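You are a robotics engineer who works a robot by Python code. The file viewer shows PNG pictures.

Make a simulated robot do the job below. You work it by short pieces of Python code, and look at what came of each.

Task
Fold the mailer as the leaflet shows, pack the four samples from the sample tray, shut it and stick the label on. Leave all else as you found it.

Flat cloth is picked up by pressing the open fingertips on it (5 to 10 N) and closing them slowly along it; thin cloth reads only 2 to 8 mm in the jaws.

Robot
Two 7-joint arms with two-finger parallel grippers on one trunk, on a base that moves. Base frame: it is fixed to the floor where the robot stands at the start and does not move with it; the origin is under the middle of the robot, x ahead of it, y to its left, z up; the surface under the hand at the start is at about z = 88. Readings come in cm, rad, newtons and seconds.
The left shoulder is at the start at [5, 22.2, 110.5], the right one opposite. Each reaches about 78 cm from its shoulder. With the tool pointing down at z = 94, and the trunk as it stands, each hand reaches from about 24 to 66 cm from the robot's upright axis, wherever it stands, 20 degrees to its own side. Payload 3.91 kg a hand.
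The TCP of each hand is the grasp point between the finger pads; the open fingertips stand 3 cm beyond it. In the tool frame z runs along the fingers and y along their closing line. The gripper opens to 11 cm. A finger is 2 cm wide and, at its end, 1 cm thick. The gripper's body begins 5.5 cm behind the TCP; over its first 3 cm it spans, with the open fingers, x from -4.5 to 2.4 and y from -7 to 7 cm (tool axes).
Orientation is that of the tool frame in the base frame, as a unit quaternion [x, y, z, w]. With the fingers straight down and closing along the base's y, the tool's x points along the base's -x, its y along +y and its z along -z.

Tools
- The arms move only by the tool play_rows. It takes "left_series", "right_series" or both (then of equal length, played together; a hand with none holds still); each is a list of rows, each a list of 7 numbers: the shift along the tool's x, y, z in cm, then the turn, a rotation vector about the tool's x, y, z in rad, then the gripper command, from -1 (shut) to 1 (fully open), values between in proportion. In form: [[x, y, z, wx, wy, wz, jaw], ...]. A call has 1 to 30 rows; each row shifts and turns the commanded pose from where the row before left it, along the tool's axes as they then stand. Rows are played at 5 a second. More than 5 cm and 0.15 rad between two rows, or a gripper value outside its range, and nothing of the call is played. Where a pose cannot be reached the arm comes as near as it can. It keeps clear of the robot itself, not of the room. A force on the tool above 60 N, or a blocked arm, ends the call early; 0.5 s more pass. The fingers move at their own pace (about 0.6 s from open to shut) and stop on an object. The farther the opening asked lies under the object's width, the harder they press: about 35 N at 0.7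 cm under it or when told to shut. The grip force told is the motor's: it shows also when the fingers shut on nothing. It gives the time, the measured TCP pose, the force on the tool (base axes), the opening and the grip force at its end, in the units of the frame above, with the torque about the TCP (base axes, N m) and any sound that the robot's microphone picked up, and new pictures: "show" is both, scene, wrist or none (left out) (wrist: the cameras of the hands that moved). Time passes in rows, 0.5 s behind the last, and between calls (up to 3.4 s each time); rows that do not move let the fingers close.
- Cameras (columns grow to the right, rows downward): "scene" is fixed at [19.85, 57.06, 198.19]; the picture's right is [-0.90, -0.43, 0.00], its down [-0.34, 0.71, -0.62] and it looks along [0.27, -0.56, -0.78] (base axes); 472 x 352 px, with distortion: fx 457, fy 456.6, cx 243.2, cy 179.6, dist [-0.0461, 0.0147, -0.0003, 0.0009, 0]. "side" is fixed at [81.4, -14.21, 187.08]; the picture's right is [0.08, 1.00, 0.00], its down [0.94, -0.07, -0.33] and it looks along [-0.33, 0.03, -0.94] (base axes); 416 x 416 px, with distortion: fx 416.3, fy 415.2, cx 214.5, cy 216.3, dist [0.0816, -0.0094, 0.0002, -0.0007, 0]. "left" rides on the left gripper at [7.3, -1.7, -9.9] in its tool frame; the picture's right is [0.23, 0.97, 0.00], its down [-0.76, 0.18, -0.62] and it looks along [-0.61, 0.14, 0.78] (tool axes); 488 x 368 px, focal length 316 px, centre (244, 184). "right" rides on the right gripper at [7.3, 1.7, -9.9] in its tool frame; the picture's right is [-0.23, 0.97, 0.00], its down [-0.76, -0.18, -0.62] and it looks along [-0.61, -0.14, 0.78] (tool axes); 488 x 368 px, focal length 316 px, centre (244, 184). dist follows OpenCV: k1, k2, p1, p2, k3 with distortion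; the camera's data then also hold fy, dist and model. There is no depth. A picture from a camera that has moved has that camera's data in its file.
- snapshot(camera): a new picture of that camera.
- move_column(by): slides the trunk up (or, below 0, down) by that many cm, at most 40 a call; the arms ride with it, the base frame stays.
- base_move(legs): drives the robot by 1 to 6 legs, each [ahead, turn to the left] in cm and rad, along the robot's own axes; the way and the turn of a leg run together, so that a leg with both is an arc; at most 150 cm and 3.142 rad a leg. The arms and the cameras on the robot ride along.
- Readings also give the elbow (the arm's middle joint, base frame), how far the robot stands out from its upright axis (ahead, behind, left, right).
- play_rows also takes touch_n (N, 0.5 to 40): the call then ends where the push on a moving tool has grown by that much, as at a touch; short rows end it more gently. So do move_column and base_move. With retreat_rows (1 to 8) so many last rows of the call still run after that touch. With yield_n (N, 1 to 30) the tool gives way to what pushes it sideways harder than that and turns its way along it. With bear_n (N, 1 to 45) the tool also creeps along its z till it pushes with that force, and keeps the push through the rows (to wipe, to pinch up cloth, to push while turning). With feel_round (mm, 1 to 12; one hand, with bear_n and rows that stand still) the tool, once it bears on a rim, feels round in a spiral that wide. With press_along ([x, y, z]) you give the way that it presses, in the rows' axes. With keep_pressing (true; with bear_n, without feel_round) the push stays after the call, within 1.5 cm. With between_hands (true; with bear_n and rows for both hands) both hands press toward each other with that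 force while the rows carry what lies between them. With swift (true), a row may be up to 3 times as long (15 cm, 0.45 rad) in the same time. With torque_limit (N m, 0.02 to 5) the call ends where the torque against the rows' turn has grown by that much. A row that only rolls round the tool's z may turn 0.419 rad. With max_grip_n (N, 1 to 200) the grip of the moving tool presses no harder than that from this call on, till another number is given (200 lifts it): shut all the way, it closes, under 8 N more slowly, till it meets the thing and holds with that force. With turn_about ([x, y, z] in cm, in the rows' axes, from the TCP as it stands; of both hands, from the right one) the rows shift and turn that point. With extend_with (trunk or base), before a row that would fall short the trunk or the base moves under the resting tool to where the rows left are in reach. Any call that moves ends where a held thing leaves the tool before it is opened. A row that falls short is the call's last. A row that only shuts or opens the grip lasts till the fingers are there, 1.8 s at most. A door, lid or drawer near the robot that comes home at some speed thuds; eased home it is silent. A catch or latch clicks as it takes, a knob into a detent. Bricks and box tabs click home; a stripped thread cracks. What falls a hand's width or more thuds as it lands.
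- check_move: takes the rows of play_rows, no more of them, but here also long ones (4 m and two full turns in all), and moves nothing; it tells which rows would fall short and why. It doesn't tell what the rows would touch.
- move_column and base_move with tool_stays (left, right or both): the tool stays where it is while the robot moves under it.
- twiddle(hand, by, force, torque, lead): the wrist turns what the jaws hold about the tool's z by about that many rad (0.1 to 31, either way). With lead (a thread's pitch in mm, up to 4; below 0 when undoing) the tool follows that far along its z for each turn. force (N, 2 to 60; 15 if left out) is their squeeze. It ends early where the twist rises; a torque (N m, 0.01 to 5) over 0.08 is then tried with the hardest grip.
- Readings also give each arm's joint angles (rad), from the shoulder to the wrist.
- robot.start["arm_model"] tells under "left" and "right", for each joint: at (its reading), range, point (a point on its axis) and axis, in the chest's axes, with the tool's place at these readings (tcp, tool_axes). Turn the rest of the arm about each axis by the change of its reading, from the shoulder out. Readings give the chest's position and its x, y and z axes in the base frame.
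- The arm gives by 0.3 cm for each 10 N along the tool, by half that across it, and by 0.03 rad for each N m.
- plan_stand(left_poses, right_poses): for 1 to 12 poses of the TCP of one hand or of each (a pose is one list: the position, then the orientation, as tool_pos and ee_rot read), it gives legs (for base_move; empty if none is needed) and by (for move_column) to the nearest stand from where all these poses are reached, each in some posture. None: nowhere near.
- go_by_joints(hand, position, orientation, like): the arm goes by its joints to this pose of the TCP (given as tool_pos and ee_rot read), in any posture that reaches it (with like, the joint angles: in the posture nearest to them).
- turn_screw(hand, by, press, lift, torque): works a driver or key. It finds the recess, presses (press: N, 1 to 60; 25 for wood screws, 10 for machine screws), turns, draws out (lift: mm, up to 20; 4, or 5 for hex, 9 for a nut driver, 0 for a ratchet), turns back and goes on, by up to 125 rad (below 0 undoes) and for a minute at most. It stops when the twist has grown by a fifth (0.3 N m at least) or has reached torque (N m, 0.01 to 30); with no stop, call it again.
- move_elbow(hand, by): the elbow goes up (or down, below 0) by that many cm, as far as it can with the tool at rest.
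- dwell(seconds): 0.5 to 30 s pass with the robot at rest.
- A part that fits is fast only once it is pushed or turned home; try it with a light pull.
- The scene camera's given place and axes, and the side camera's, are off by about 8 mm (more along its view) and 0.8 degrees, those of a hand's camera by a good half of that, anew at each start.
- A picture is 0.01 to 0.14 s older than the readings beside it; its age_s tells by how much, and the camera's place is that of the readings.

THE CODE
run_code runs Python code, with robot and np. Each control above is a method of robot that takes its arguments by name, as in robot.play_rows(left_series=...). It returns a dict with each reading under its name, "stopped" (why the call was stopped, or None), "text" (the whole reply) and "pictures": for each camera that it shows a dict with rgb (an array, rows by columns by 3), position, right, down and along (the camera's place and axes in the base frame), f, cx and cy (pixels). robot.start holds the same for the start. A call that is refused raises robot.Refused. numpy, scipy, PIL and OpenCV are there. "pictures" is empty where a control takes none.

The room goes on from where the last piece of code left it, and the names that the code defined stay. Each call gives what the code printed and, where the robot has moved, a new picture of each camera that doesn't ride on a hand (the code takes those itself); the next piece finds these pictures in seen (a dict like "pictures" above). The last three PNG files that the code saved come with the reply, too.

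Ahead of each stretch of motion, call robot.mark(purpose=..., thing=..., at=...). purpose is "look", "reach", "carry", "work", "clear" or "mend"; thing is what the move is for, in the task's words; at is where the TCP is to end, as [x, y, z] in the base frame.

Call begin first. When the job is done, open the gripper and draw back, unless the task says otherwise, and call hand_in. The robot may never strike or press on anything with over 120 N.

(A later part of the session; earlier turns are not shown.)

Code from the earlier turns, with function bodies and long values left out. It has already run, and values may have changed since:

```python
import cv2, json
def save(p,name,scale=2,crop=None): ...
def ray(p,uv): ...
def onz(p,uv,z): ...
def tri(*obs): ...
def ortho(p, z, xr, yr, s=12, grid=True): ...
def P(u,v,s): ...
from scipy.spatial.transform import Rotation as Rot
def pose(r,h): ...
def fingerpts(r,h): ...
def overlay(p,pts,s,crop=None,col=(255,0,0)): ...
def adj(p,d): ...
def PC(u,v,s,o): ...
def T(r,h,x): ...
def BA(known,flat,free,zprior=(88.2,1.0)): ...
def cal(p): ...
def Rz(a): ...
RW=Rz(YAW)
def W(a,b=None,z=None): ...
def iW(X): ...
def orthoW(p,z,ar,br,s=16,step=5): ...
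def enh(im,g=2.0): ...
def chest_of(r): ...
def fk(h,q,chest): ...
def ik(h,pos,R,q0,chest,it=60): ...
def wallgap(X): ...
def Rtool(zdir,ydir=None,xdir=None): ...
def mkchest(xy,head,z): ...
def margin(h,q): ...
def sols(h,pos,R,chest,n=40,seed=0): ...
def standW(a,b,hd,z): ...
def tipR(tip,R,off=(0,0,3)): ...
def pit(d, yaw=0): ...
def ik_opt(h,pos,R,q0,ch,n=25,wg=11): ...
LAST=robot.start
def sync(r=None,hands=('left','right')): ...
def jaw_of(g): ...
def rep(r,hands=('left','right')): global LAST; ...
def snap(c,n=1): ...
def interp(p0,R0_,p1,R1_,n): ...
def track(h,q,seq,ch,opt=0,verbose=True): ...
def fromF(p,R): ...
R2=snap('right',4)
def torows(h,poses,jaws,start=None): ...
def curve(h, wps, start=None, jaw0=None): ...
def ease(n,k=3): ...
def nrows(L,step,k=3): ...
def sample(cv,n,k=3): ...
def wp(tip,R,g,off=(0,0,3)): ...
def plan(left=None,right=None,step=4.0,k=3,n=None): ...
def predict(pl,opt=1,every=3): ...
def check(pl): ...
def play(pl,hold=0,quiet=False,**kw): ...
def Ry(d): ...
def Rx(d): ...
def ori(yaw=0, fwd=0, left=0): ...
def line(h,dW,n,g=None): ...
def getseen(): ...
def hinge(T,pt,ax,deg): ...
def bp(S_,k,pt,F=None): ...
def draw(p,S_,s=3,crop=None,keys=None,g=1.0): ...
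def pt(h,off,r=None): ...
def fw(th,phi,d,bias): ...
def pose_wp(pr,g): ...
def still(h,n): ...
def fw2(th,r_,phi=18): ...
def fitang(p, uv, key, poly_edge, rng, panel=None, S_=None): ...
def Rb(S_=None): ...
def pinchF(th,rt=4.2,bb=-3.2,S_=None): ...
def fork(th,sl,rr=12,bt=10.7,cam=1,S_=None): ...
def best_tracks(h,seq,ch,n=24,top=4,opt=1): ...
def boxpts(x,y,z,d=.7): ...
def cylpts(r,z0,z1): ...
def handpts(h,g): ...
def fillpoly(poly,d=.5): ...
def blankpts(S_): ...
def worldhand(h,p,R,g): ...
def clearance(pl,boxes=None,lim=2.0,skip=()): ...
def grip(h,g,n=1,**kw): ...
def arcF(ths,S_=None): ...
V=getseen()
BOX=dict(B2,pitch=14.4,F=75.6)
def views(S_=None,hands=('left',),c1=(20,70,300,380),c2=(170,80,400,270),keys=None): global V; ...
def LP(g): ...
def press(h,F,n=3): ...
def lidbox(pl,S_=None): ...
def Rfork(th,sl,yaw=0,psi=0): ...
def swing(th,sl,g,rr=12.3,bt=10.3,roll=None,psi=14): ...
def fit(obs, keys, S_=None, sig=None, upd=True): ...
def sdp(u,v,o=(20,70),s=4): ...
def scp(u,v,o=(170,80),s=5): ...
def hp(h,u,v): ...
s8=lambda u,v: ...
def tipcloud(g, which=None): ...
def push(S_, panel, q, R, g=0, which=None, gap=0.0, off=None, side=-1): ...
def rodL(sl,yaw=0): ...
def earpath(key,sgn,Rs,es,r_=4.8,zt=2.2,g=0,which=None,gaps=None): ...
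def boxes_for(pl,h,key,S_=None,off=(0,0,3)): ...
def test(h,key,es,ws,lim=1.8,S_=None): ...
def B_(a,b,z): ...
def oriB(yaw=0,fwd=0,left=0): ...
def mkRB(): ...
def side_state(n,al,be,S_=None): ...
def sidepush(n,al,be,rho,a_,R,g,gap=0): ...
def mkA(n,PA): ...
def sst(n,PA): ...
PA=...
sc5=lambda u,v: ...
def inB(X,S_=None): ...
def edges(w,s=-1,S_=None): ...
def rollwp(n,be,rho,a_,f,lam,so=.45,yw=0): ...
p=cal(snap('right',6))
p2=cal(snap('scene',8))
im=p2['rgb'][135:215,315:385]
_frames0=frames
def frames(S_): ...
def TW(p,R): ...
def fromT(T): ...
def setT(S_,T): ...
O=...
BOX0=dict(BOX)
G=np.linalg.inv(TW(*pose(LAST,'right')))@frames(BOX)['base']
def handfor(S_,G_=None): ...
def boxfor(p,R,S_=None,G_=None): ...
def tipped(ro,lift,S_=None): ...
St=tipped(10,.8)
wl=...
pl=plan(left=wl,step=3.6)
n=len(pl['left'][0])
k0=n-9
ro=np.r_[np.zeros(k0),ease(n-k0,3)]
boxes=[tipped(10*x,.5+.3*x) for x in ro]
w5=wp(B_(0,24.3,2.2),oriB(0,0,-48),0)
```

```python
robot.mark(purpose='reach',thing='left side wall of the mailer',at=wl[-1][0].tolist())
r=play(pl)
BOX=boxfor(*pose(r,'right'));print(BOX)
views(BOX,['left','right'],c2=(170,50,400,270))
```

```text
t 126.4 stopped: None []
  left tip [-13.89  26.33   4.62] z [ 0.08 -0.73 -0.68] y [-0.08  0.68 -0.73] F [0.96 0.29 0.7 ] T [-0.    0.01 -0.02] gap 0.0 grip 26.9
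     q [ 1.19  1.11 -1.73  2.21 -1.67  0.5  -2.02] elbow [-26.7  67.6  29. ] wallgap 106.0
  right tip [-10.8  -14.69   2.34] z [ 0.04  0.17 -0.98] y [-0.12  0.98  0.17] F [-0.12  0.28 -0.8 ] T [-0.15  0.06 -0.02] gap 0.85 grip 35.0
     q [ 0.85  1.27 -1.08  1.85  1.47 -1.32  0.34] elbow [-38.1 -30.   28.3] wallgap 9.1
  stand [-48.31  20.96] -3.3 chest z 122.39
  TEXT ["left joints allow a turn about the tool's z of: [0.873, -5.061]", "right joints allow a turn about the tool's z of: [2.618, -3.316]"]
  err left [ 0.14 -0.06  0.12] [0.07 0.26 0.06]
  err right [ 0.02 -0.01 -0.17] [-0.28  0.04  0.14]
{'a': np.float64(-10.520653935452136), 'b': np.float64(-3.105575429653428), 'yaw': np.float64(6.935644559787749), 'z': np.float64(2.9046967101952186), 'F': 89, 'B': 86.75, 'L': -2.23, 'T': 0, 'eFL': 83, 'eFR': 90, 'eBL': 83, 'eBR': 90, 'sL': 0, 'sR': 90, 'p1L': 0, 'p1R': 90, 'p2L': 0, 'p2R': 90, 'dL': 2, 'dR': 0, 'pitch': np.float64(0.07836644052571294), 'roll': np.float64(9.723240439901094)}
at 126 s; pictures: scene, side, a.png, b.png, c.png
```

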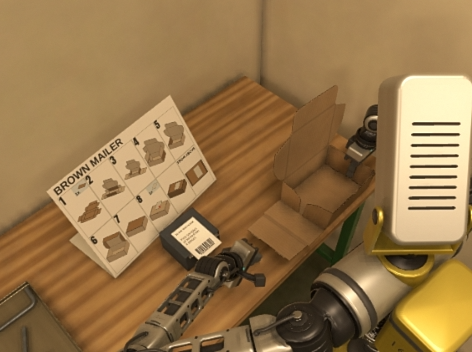

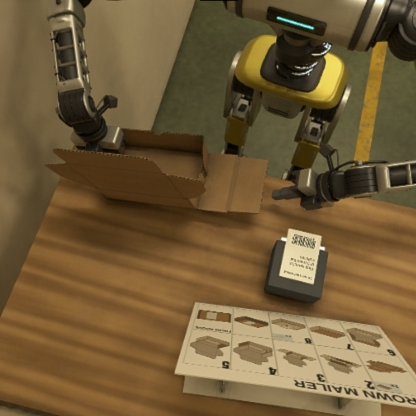

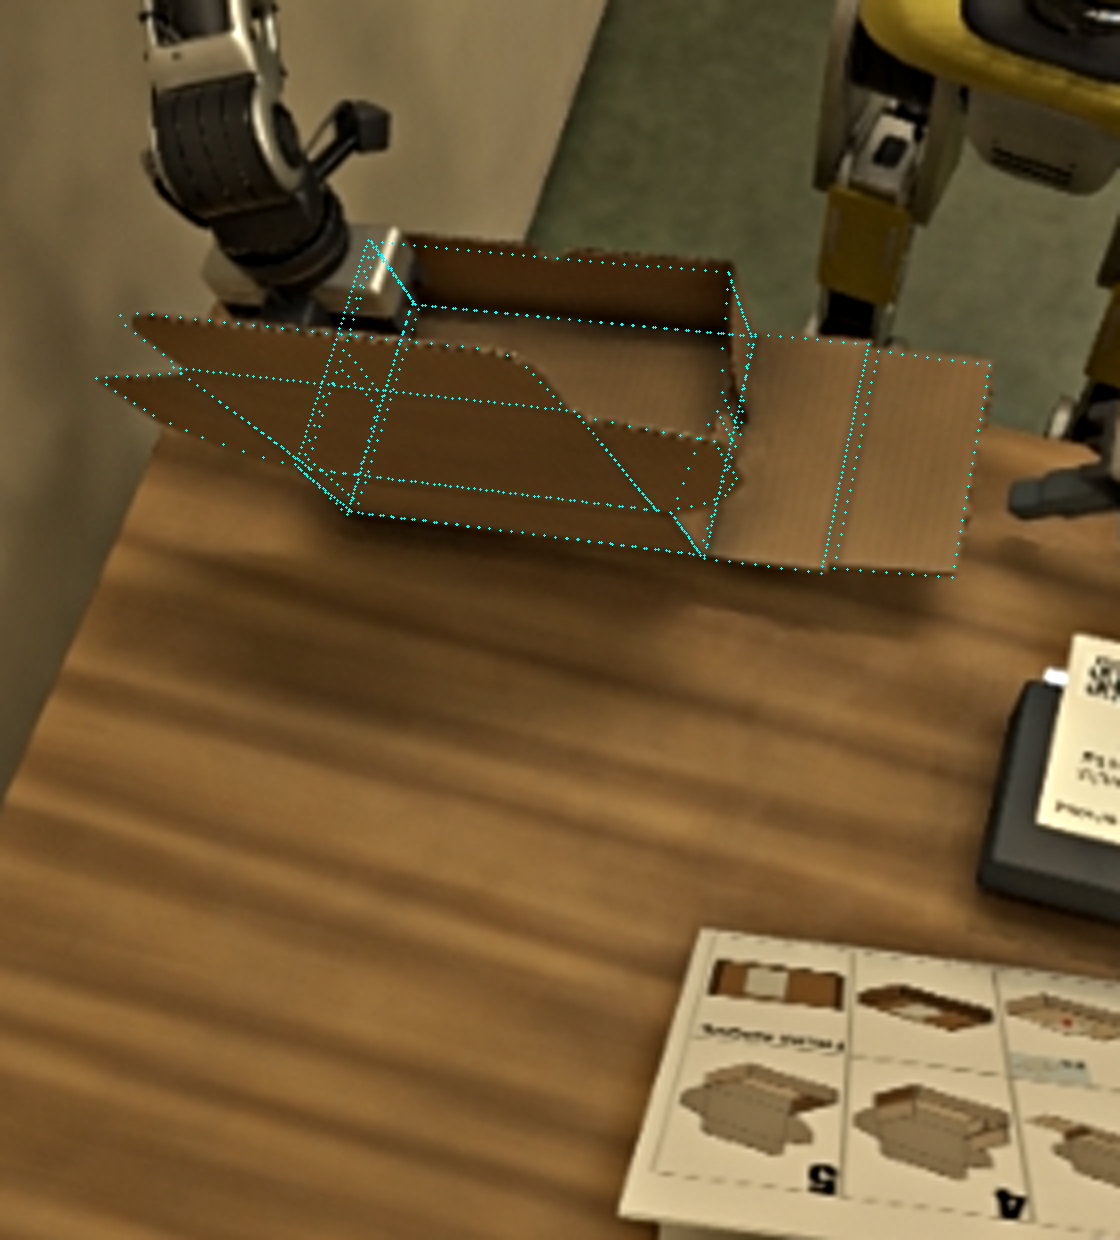

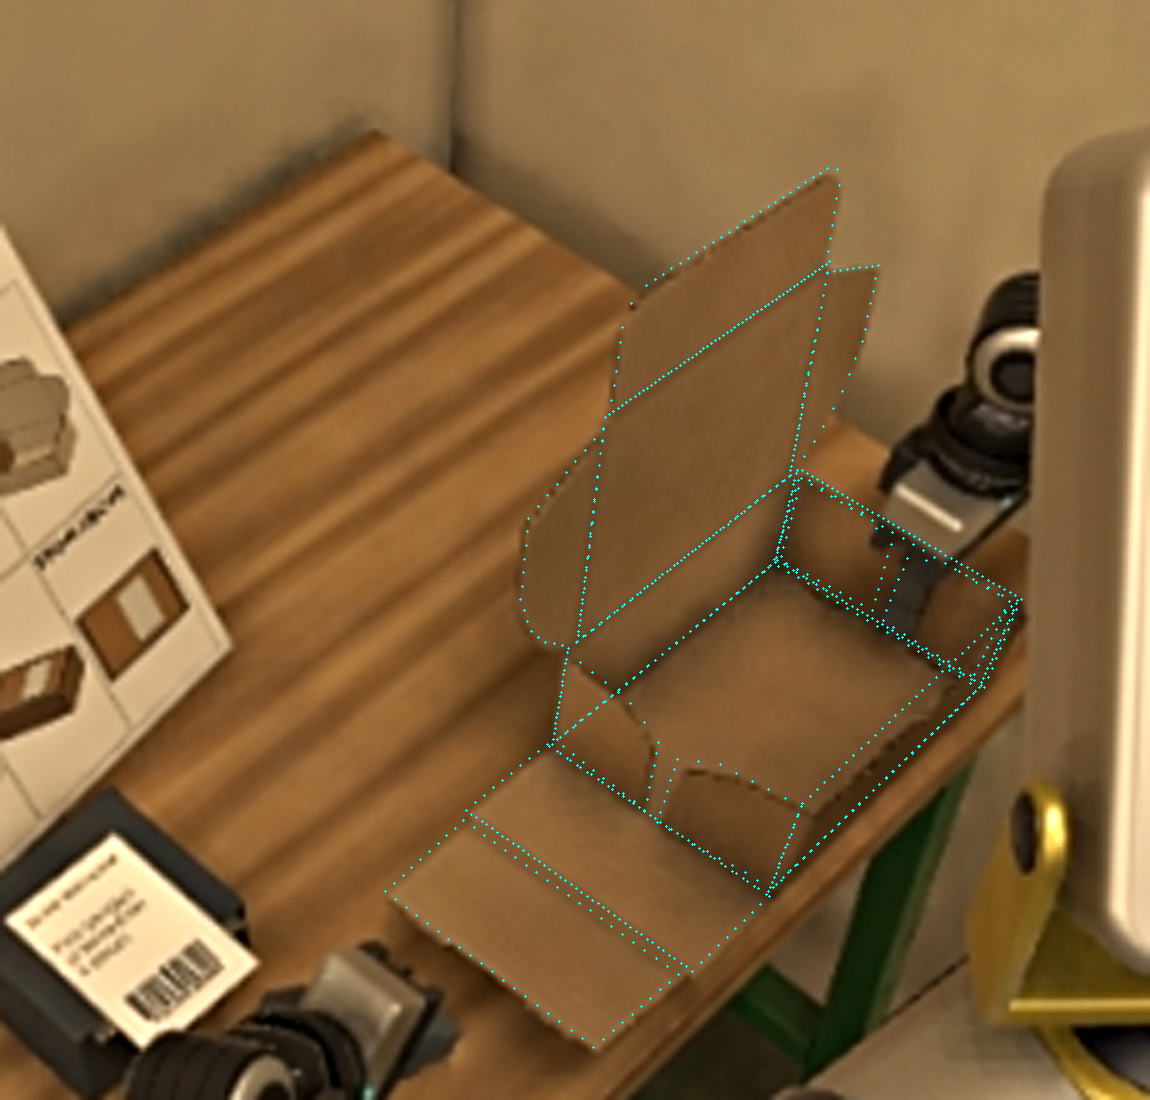

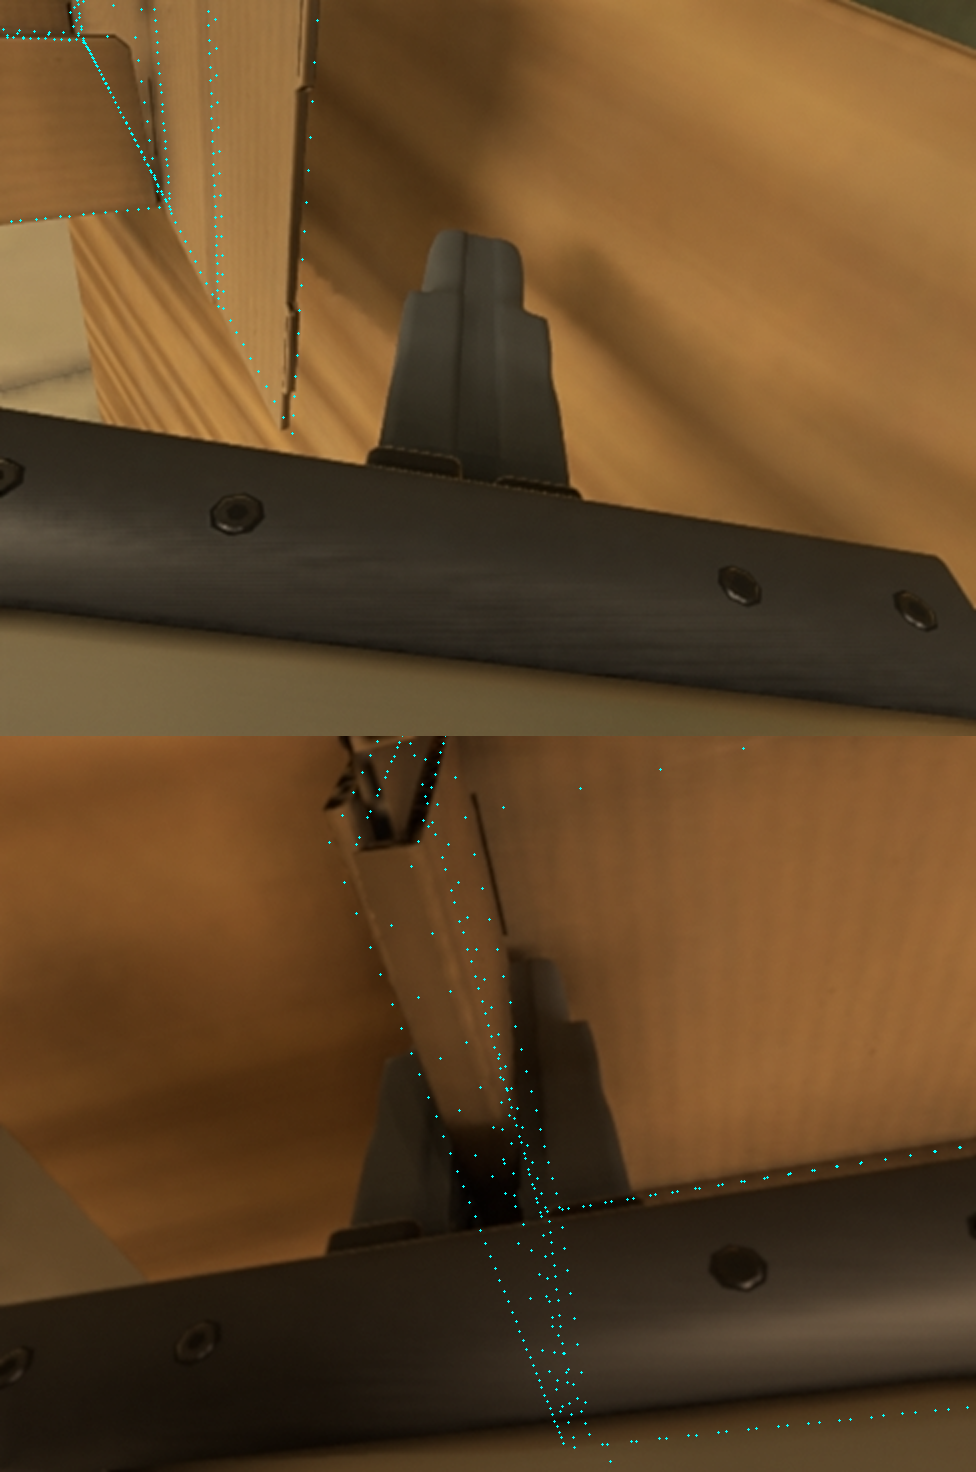

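```python
BOXt=dict(BOX);BOX0.update(F=87);BOX=dict(BOX0)
PAL=[(14,8,4.9,0,0,0,48,0,.2),(28,16,4.8,-.2,1,0,46,0,0),(42,24,4.7,-.5,2,0,42,0,0),(58,26,4.6,-.8,3,0,34,0,0),(73,26,4.6,-1,4,0,26,2.8,0),(88,35,4.5,-1.2,4,0,21,5.5,0),
     (90,50,3.9,-1.3,4,0,20,5.5,0),(90,70,4.0,-1.4,4,0,20,5.5,0),(90,90,4.2,-1.5,4,0,20,5.5,0),(90,110,4.45,-1.5,4,0,20,5.5,0)]
wl=mkA('L',PAL)
for x,w in zip(PAL,wl): print(x[:3],edges(w,1))
test('left',None,[{k:v for k,v in side_state('L',x[0],x[1]).items() if k in('sL','p1L','p2L')} for x in PAL],wl,lim=2.5)
pl=plan(left=wl,step=2.0,n=28);n=28
for i in range(8): print(i,inB(iW(pl['left'][0][i][0]+3*pl['left'][0][i][1][:,2])))
x=1-np.r_[np.zeros(2),ease(7,3),np.ones(n-9)]
boxes=[tipped(-.6+10.6*t,-.1+.9*t) for t in x]
pl['right']=([handfor(b) for b in boxes],[-1.]*n)
clearance({h:(pl[h][0][:5],pl[h][1][:5]) for h in pl},boxes[:5],lim=2.5,skip=[('right','fingers'),('right','body')]);check(pl)
```

```text
(14, 8, 4.9)  inner s 13.12 z 2.01 | outer s 13.12 z 2.01 | a -0.0 g 0.00
(28, 16, 4.8)  inner s 11.31 z 6.55 | outer s 11.31 z 6.55 | a -0.2 g 0.00
(42, 24, 4.7)  inner s 8.55 z 9.64 | outer s 8.55 z 9.64 | a -0.5 g 0.00
(58, 26, 4.6)  inner s 5.34 z 11.60 | outer s 5.34 z 11.60 | a -0.8 g 0.00
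(73, 26, 4.6)  inner s 2.17 z 12.41 | outer s 4.68 z 11.19 | a -1.0 g 2.80
(88, 35, 4.5)  inner s -1.82 z 12.07 | outer s 3.31 z 10.10 | a -1.2 g 5.50
(90, 50, 3.9)  inner s -2.82 z 10.81 | outer s 2.35 z 8.93 | a -1.3 g 5.50
(90, 70, 4.0)  inner s -3.80 z 9.59 | outer s 1.36 z 7.72 | a -1.4 g 5.50
(90, 90, 4.2)  inner s -4.41 z 8.26 | outer s 0.76 z 6.39 | a -1.5 g 5.50
(90, 110, 4.45)  inner s -4.61 z 6.71 | outer s 0.56 z 4.83 | a -1.5 g 5.50
{'sL': 14, 'p1L': 4.0, 'p2L': 4.0} [-13.48  21.85   2.01] clearance<2.5: {'left/body/table': (2.5, 0), 'left/fingers/p2L': (0.3, 0), 'left/fingers/table': (1.3, 0)}
{'sL': 28, 'p1L': 8.0, 'p2L': 8.0} [-13.46  20.02   6.55] clearance<2.5: {'left/fingers/p2L': (0.3, 0)}
{'sL': 42, 'p1L': 12.0, 'p2L': 12.0} [-13.44  17.25   9.64] clearance<2.5: {'left/fingers/p2L': (0.2, 0)}
{'sL': 58, 'p1L': 13.0, 'p2L': 13.0} [-13.35  14.02  11.6 ] clearance<2.5: {'left/fingers/p2L': (0.1, 0)}
{'sL': 73, 'p1L': 13.0, 'p2L': 13.0} [-13.27  12.11  11.8 ] clearance<2.5: {'left/fingers/p2L': (0.2, 0)}
{'sL': 88, 'p1L': 17.5, 'p2L': 17.5} [-13.13   9.42  11.09] clearance<2.5: {'left/fingers/p2L': (0.2, 0)}
{'sL': 90, 'p1L': 25.0, 'p2L': 25.0} [-13.12   8.44   9.87] clearance<2.5: {'left/fingers/p2L': (0.0, 0)}
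{'sL': 90, 'p1L': 35.0, 'p2L': 35.0} [-13.1    7.45   8.65] clearance<2.5: {'left/fingers/eBL': (2.0, 0), 'left/fingers/eFL': (1.1, 0), 'left/fingers/sL': (1.4, 0), 'left/fingers/p1L': (1.4, 0), 'left/fingers/p2L': (0.2, 0)}
{'sL': 90, 'p1L': 45.0, 'p2L': 45.0} [-13.13   6.83   7.33] clearance<2.5: {'left/fingers/eBL': (1.2, 0), 'left/fingers/eFL': (0.2, 0), 'left/fingers/sL': (0.8, 0), 'left/fingers/p1L': (1.1, 0), 'left/fingers/p2L': (0.2, 0)}
{'sL': 90, 'p1L': 55.0, 'p2L': 55.0} [-13.1    6.63   5.77] clearance<2.5: {'left/fingers/eBL': (1.1, 0), 'left/fingers/eFL': (0.2, 0), 'left/fingers/sL': (0.6, 0), 'left/fingers/p1L': (1.4, 0), 'left/fingers/p2L': (0.3, 0)}
0 [ 0.01 29.15  4.14]
1 [ 0.03 28.39  3.47]
2 [ 0.05 27.35  2.75]
3 [ 0.06 26.2   2.23]
4 [ 0.   24.95  2.01]
5 [-0.08 24.24  2.91]
6 [-0.11 23.91  4.1 ]
7 [-0.15 23.59  5.31]
 clearance<2.5: {'right/fingers/table': (1.9, 4), 'left/fingers/p2L': (0.2, 4), 'left/fingers/table': (1.3, 4)}
 pred left 28 rows [ 1.44  0.12 -1.71  1.79 -1.91  1.13 -1.23] e 0.000 margin 0.28 wallgap 53 elbow [-12.  42.  30.] wrist [-15.  14.  26.]
 pred right 28 rows [ 1.21  1.24 -1.52  1.94  1.31 -1.3   0.55] e 0.000 margin 0.57 wallgap 9 elbow [-36. -30.  30.] wrist [-12. -14.  23.]
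every row is in reach
at 126 s; pictures: scene, side
```

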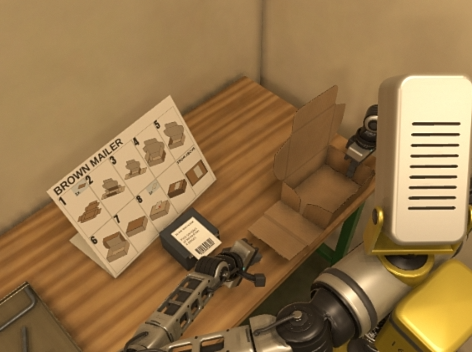

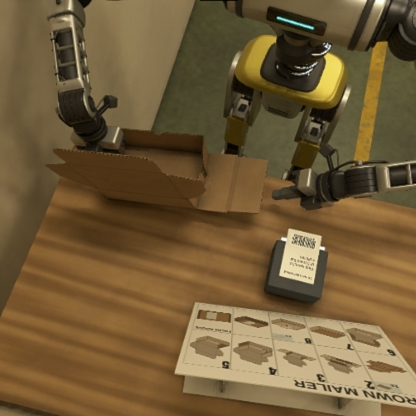

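```python
PAL[0]=(17,10,4.9,0,0,0,48,0,.2)
wl=mkA('L',PAL);pl=plan(left=wl,n=28);n=28
x=1-np.r_[np.zeros(4),ease(7,3),np.ones(n-11)]
boxes=[tipped(-.6+10.6*t,-.1+.9*t) for t in x]
pl['right']=([handfor(b) for b in boxes],[-1.]*n)
for i in range(6): print(i,inB(iW(pl['left'][0][i][0]+3*pl['left'][0][i][1][:,2])),end='');clearance({h:(pl[h][0][i:i+1],pl[h][1][i:i+1]) for h in pl},boxes[i:i+1],lim=2.5,skip=[('right','fingers'),('right','body')])
robot.mark(purpose='work',thing='left side wall of the mailer',at=wl[-1][0].tolist())
r=play(pl)
BOX=boxfor(*pose(r,'right'));BOX.update(sL=90,p1L=55,p2L=55,eFL=90,eBL=90);print({k:round(float(v),2) for k,v in BOX.items()})
views(BOX,['left'],c2=(170,50,400,270))
```

```text
0 [ 0.01 29.1   4.23] clearance<2.5: {'right/fingers/table': (2.3, 0)}
1 [ 0.03 28.25  3.76] clearance<2.5: {'right/fingers/table': (2.3, 0)}
2 [ 0.06 27.11  3.33] clearance<2.5: {'left/fingers/p2L': (2.4, 0), 'right/fingers/table': (2.3, 0)}
3 [ 0.06 25.92  3.1 ] clearance<2.5: {'left/fingers/p2L': (1.7, 0), 'left/fingers/table': (2.4, 0), 'right/fingers/table': (2.3, 0)}
4 [-0.   24.7   3.06] clearance<2.5: {'left/fingers/p2L': (0.4, 0), 'left/fingers/table': (2.3, 0), 'right/fingers/table': (2.2, 0)}
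5 [-0.08 24.03  3.95] clearance<2.5: {'left/fingers/p2L': (0.1, 0), 'right/fingers/table': (2.1, 0)}
t 132.4 stopped: None []
  left tip [-13.1    6.74   5.99] z [ 0.1  -0.34 -0.94] y [-0.09  0.93 -0.35] F [ 1.21 -0.04  2.3 ] T [-0.09 -0.01  0.03] gap 5.47 grip 0.8
     q [ 1.44  0.13 -1.71  1.79 -1.91  1.13 -1.24] elbow [-12.4  42.6  30.2] wallgap 80.1
  right tip [-10.93 -14.42   1.59] z [ 0.06 -0.   -1.  ] y [-0.12  0.99 -0.01] F [ 0.52 -2.28  5.7 ] T [0.27 0.31 0.1 ] gap 0.85 grip 34.6
     q [ 0.87  1.22 -1.12  1.94  1.24 -1.4   0.5 ] elbow [-36.5 -29.6  27.3] wallgap 9.4
  stand [-48.31  20.96] -3.3 chest z 122.42
  TEXT ["left joints allow a turn about the tool's z of: [1.745, -4.887]", "right joints allow a turn about the tool's z of: [2.443, -3.491]"]
  err left [0.02 0.13 0.22] [-0.46  0.21 -0.13]
  err right [-0.07 -0.04  0.06] [0.23 0.09 0.1 ]
{'a': -10.63, 'b': -2.92, 'yaw': 6.9, 'z': 0.13, 'F': 87.0, 'B': 86.75, 'L': -2.23, 'T': 0.0, 'eFL': 90.0, 'eFR': 90.0, 'eBL': 90.0, 'eBR': 90.0, 'sL': 90.0, 'sR': 90.0, 'p1L': 55.0, 'p1R': 90.0, 'p2L': 55.0, 'p2R': 90.0, 'dL': 2.0, 'dR': 0.0, 'pitch': 0.07, 'roll': -0.36}
at 132 s; pictures: scene, side, a.png, b.png, c.png
```

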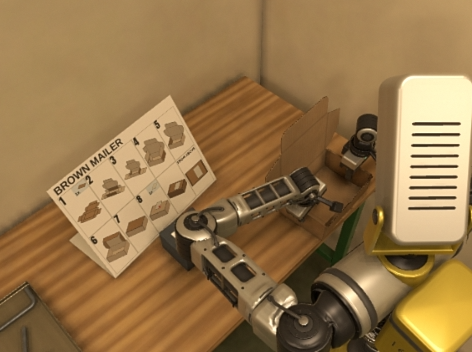

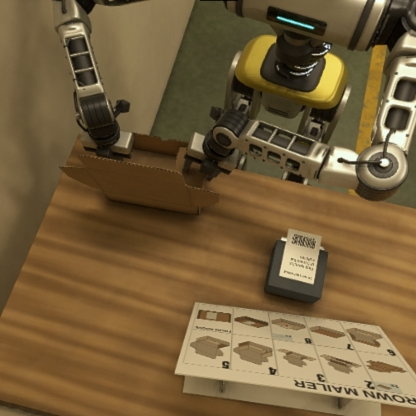

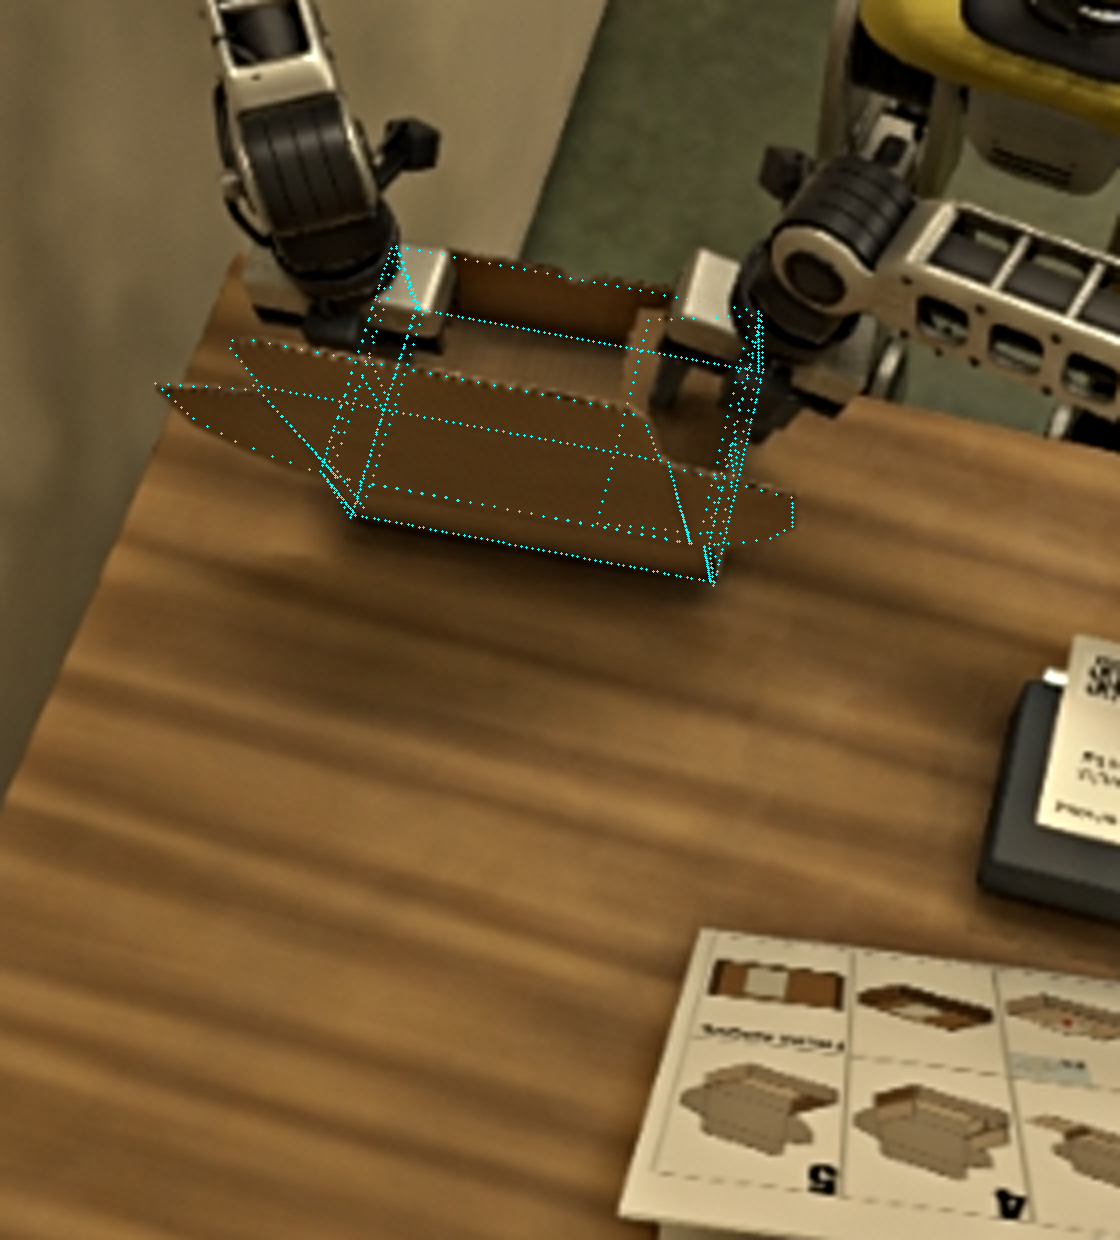

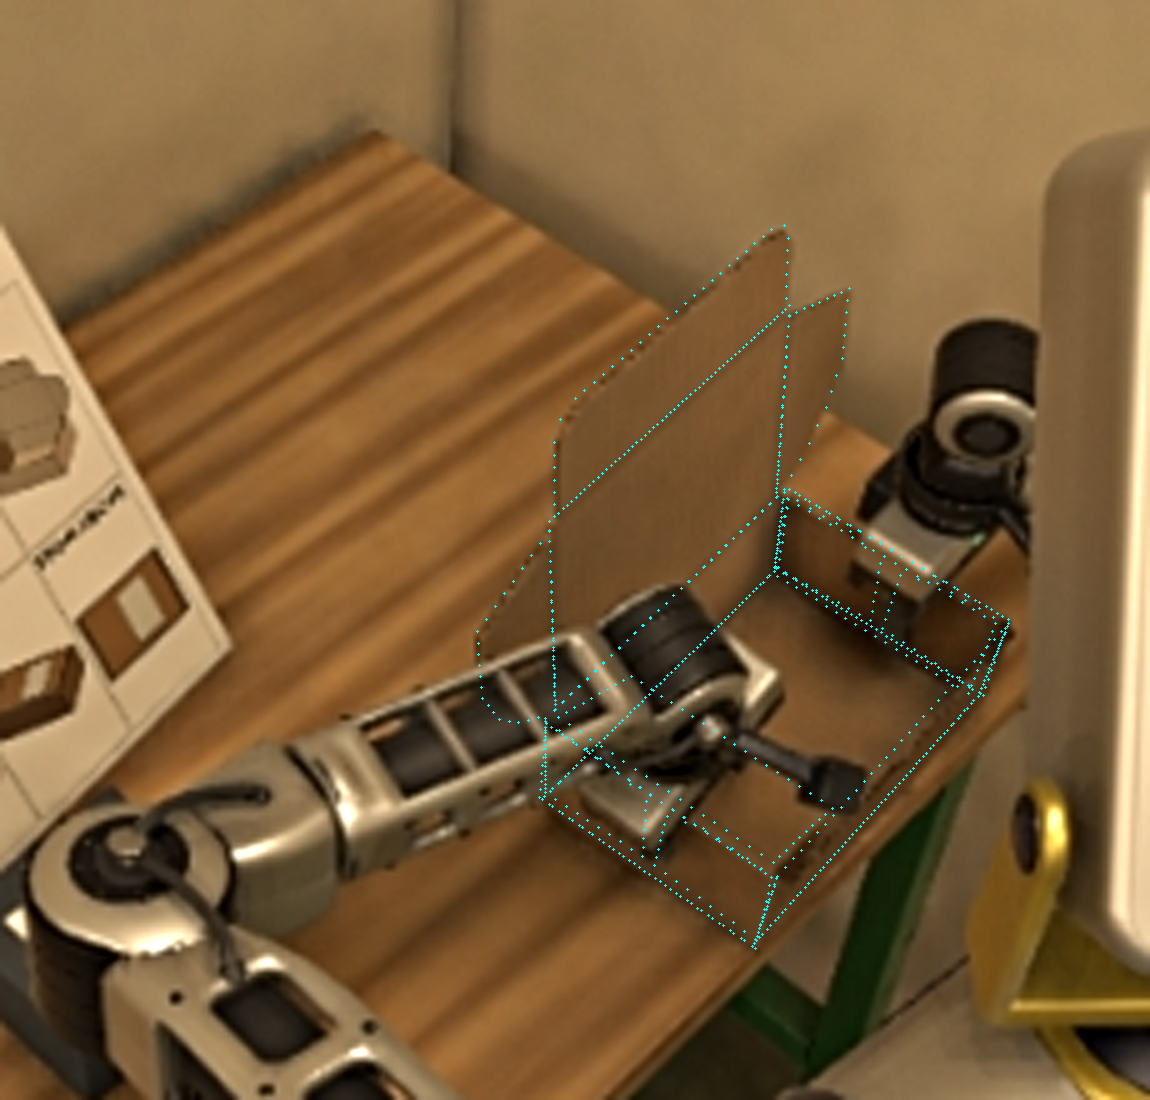

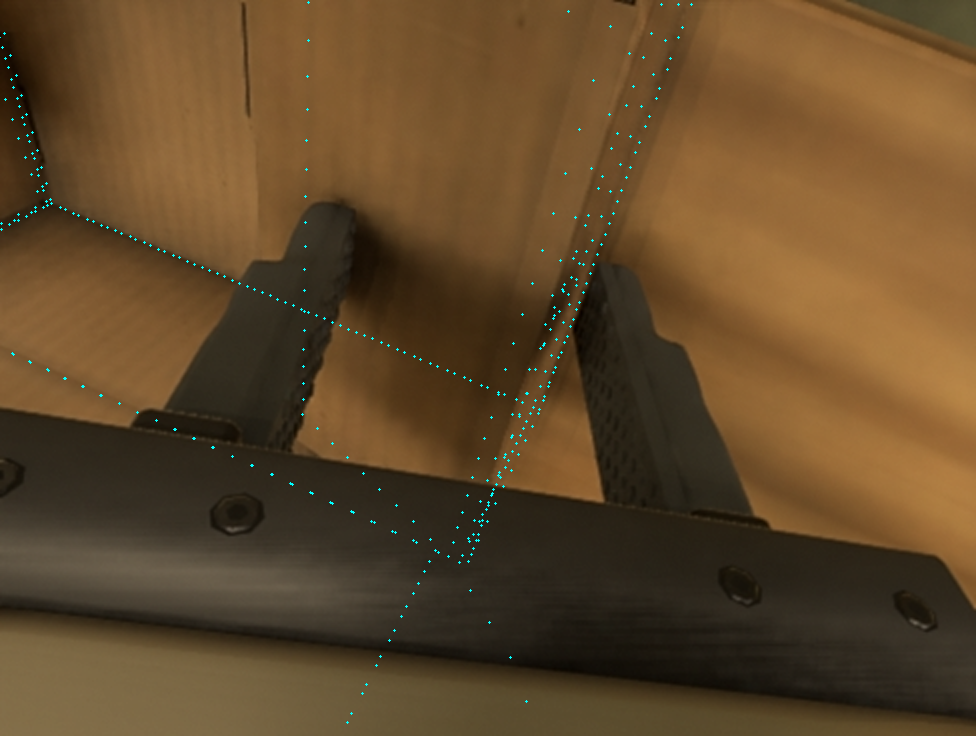

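```python
BOX=dict(BOX0,a=-10.6,sL=90,p1L=55,p2L=55,eFL=90,eBL=90)
rows=[(5.5,-2.15,5.1,18.5),(5.5,-2.3,4.2,16.5),(5.5,-2.3,3.4,13),(5.05,-2.2,2.7,9.5),(4.65,-2.0,2.15,6),(4.2,-1.8,1.7,3),(3.75,-1.6,1.3,1),(3.35,-1.42,1.1,0),(2.95,-1.24,1.15,0),(2.6,-1.06,1.25,0),(2.25,-.9,1.35,0),(1.9,-.74,1.45,0),(1.55,-.62,1.55,0),(1.2,-.6,1.65,0),(.85,-.6,1.7,0),(0,-.6,1.7,0)]
ws=[wp(B_(-1.5,11.8+s,z),oriB(0,4,-l),g) for g,s,z,l in rows]
for w in ws:
    e=edges(w,1);p,R,j=w;o=inB(iW(p+R@np.array([0,-(j+1)*2.75,3])));d=np.array([o[1]-11.8+1.1,o[2]-7.55]);print(e,'rho %.1f th %.0f'%(np.linalg.norm(d),np.degrees(np.arctan2(-d[0],-d[1]))))
pl={'left':([w[:2] for w in ws],[w[2] for w in ws])}
clearance(pl,dict(BOX,p1L=90,p2L=90),lim=1.5,skip=[('left','fingers')]);predict(pl)
```

```text
inner s -4.76 z 5.97 | outer s 0.46 z 4.23 | a -1.6 g 5.50 rho 4.0 th 67
 inner s -4.94 z 4.98 | outer s 0.34 z 3.42 | a -1.6 g 5.50 rho 4.6 th 56
 inner s -4.98 z 4.02 | outer s 0.38 z 2.78 | a -1.5 g 5.50 rho 5.2 th 48
 inner s -4.69 z 3.12 | outer s 0.29 z 2.28 | a -1.5 g 5.05 rho 5.7 th 39
 inner s -4.31 z 2.39 | outer s 0.31 z 1.91 | a -1.5 g 4.65 rho 6.1 th 32
 inner s -3.90 z 1.81 | outer s 0.30 z 1.59 | a -1.5 g 4.20 rho 6.4 th 26
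 inner s -3.47 z 1.33 | outer s 0.27 z 1.27 | a -1.5 g 3.75 rho 6.7 th 21
 inner s -3.09 z 1.10 | outer s 0.26 z 1.10 | a -1.5 g 3.35 rho 6.8 th 17
 inner s -2.71 z 1.15 | outer s 0.24 z 1.15 | a -1.5 g 2.95 rho 6.6 th 14
 inner s -2.36 z 1.25 | outer s 0.24 z 1.25 | a -1.5 g 2.60 rho 6.4 th 11
 inner s -2.02 z 1.35 | outer s 0.23 z 1.35 | a -1.5 g 2.25 rho 6.3 th 8
 inner s -1.69 z 1.45 | outer s 0.21 z 1.45 | a -1.5 g 1.90 rho 6.1 th 6
 inner s -1.39 z 1.55 | outer s 0.16 z 1.55 | a -1.5 g 1.55 rho 6.0 th 3
 inner s -1.20 z 1.65 | outer s 0.00 z 1.65 | a -1.5 g 1.20 rho 5.9 th 1
 inner s -1.02 z 1.70 | outer s -0.17 z 1.70 | a -1.5 g 0.85 rho 5.9 th -1
 inner s -0.60 z 1.70 | outer s -0.60 z 1.70 | a -1.5 g 0.00 rho 5.9 th -5
 clearance<1.5: {'left/fingers/table': (1.0, 7)}
 pred left 16 rows [ 1.41 -0.1  -1.77  1.52 -1.79  1.4  -1.31] e 0.000 margin 0.28 wallgap 46 elbow [-13.  36.  29.] wrist [-15.   8.  24.]
at 132 s; pictures: none, as the robot has not moved
```

```python
rows=[(5.5,-2.15,5.1,18.5),(5.5,-2.3,4.2,16.5),(5.5,-2.3,3.4,13),(5.05,-2.2,2.7,9.5),(4.65,-2.0,2.15,6),(4.2,-1.8,1.75,3),(3.75,-1.6,1.42,1),(3.35,-1.42,1.2,0),(2.95,-1.24,1.22,0),(2.6,-1.06,1.32,0),(2.25,-.9,1.42,0),(1.9,-.74,1.52,0),(1.55,-.62,1.62,0),(1.2,-.6,1.7,0),(.85,-.6,1.72,0),(0,-.6,1.72,0)]
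ws=[wp(B_(-1.5,11.8+s,z),oriB(0,4,-l),g) for g,s,z,l in rows]
pl={'left':([w[:2] for w in ws],[w[2] for w in ws])}
robot.mark(purpose='work',thing='left inner side wall of the mailer',at=ws[-1][0].tolist())
r=play(pl,hold=1);rep(r,['right'])
BOX.update(p1L=90,p2L=90)
views(BOX,['left','right'],c2=(170,50,400,270))
```

```text
t 136.3 stopped: None []
  left tip [-13.5    8.32   1.84] z [ 0.06  0.01 -1.  ] y [-0.12  0.99  0.  ] F [-0.11  4.4   0.4 ] T [0.07 0.01 0.  ] gap 0.87 grip 31.9
     q [ 1.46 -0.09 -1.78  1.53 -1.74  1.38 -1.3 ] elbow [-13.1  36.2  29.8] wallgap 73.8
  stand [-48.31  20.96] -3.3 chest z 121.51
  TEXT ["left joints allow a turn about the tool's z of: [1.571, -4.712]"]
  err left [-0.06  0.26  0.12] [0.23 0.37 0.2 ]
t 136.3 stopped: None []
  right tip [-10.97 -14.64   1.49] z [ 0.06 -0.   -1.  ] y [-0.12  0.99 -0.01] F [-0.1  -4.92  6.  ] T [0.4  0.07 0.1 ] gap 0.85 grip 34.9
     q [ 0.9   1.23 -1.13  1.95  1.26 -1.42  0.5 ] elbow [-36.6 -29.8  27.1] wallgap 9.2
  stand [-48.31  20.96] -3.3 chest z 121.51
at 136 s; pictures: scene, side, a.png, b.png, c.png
```

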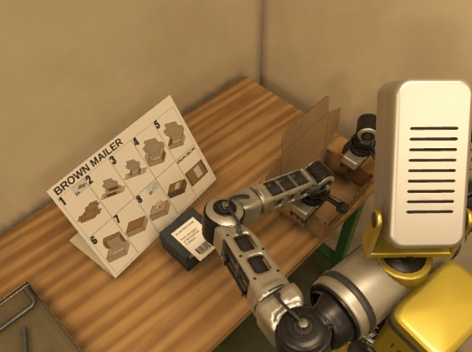

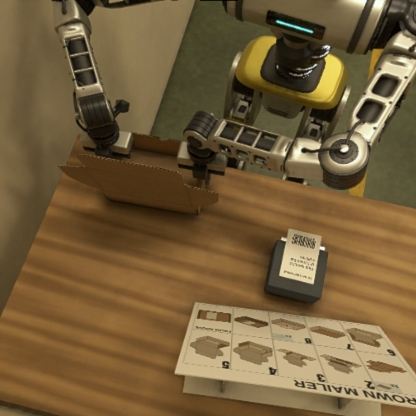

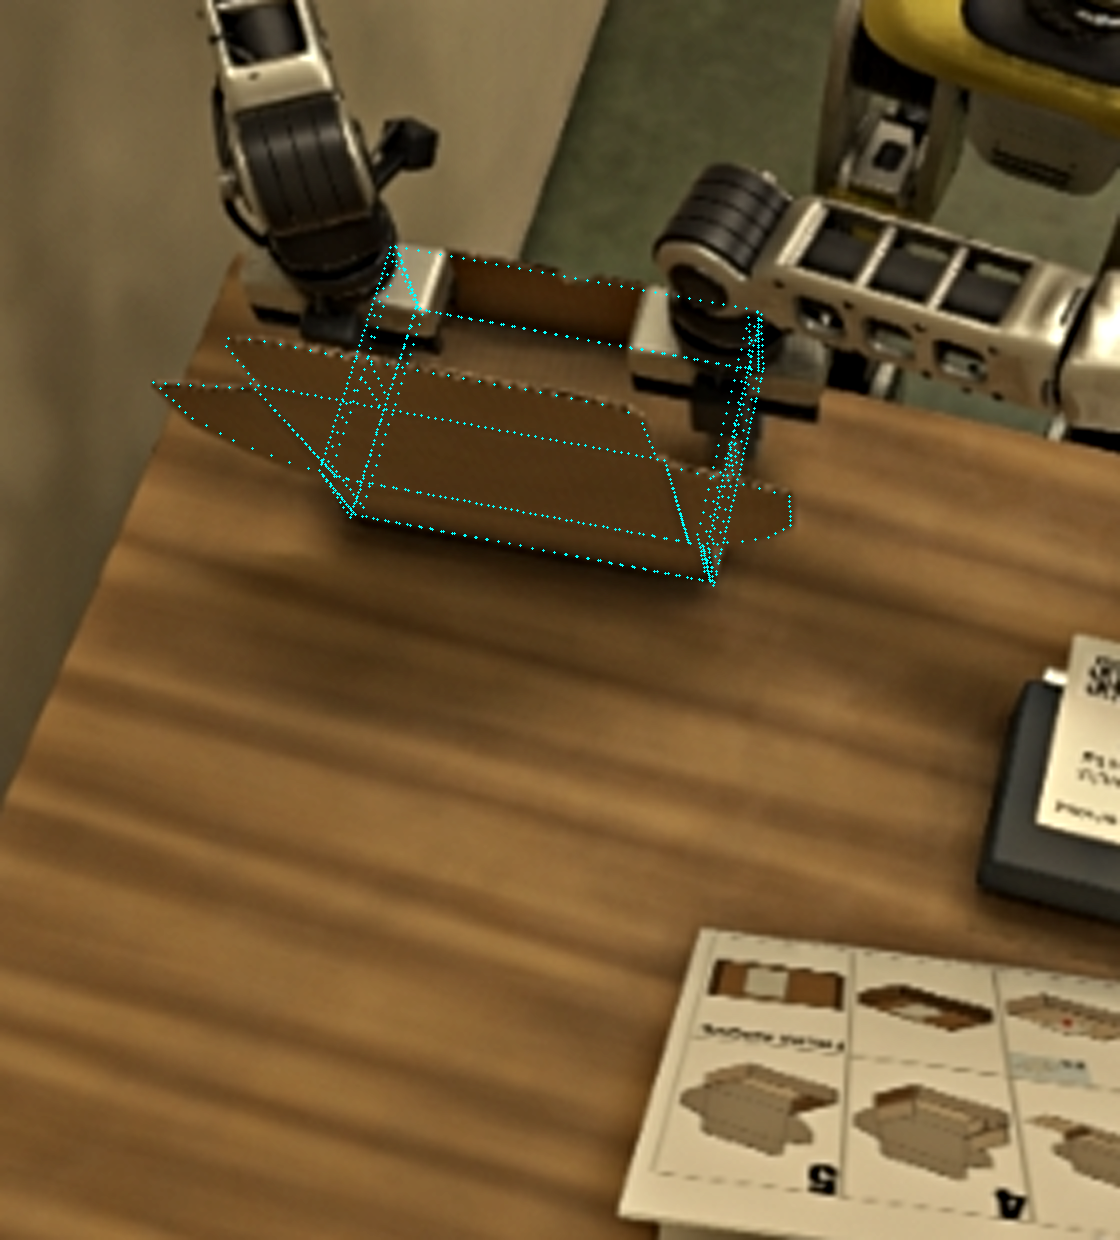

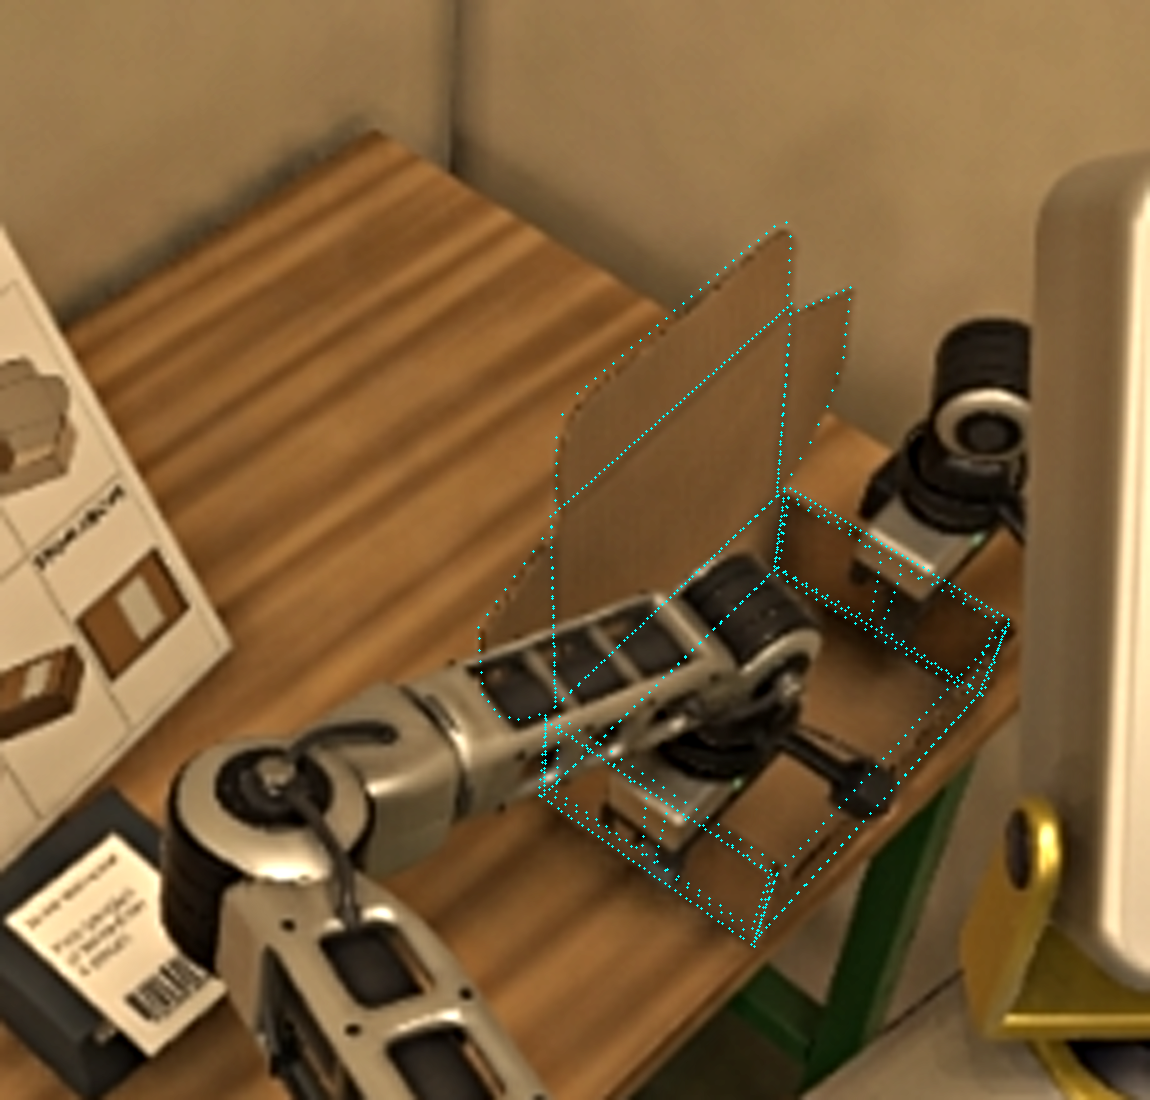

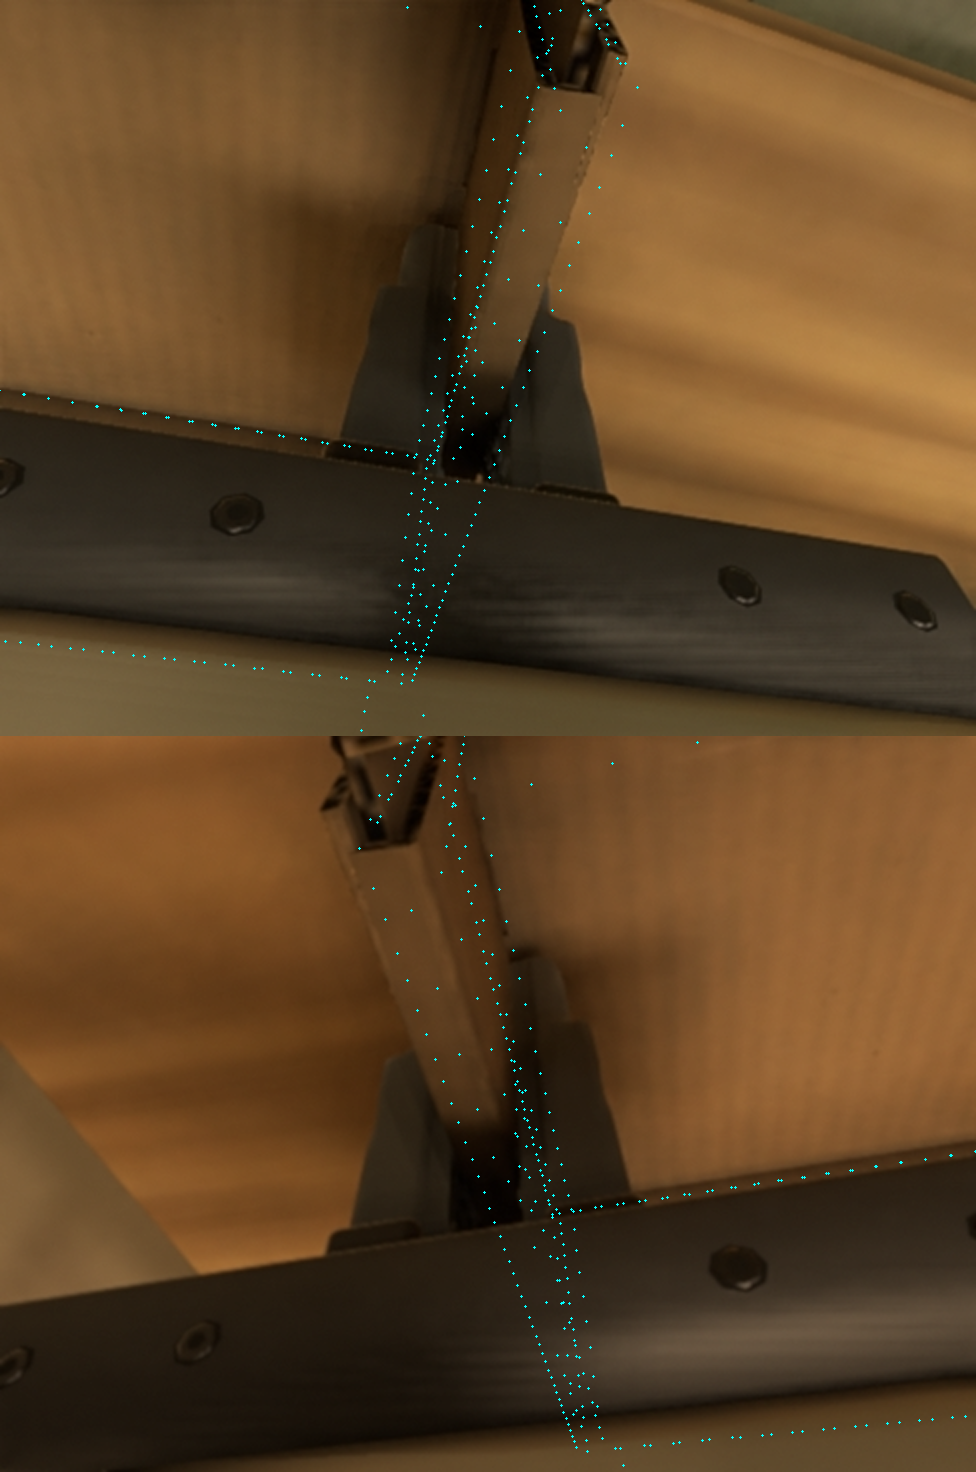

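```python
ps_=cal(snap('side',8));pc_=cal(snap('scene',8))
a=cv2.resize(ps_['rgb'][295:416,170:416][::-1,::-1],None,fx=6,fy=6,interpolation=cv2.INTER_CUBIC)
save(a,'a.png',1)
b=cv2.resize(pc_['rgb'][90:280,40:225],None,fx=7,fy=7,interpolation=cv2.INTER_CUBIC);save(b,'b.png',1)
save(cv2.resize(R2['rgb'],None,fx=3,fy=3,interpolation=cv2.INTER_CUBIC),'c.png',1)
print(iW(cal(R2)['position']),iW(pc_['position']),iW(ps_['position']))
```

```text
[-13.54  49.18  29.31] [-55.63  67.58 110.33] [27.96 25.57 98.74]
at 136 s; pictures: a.png, b.png, c.png
```

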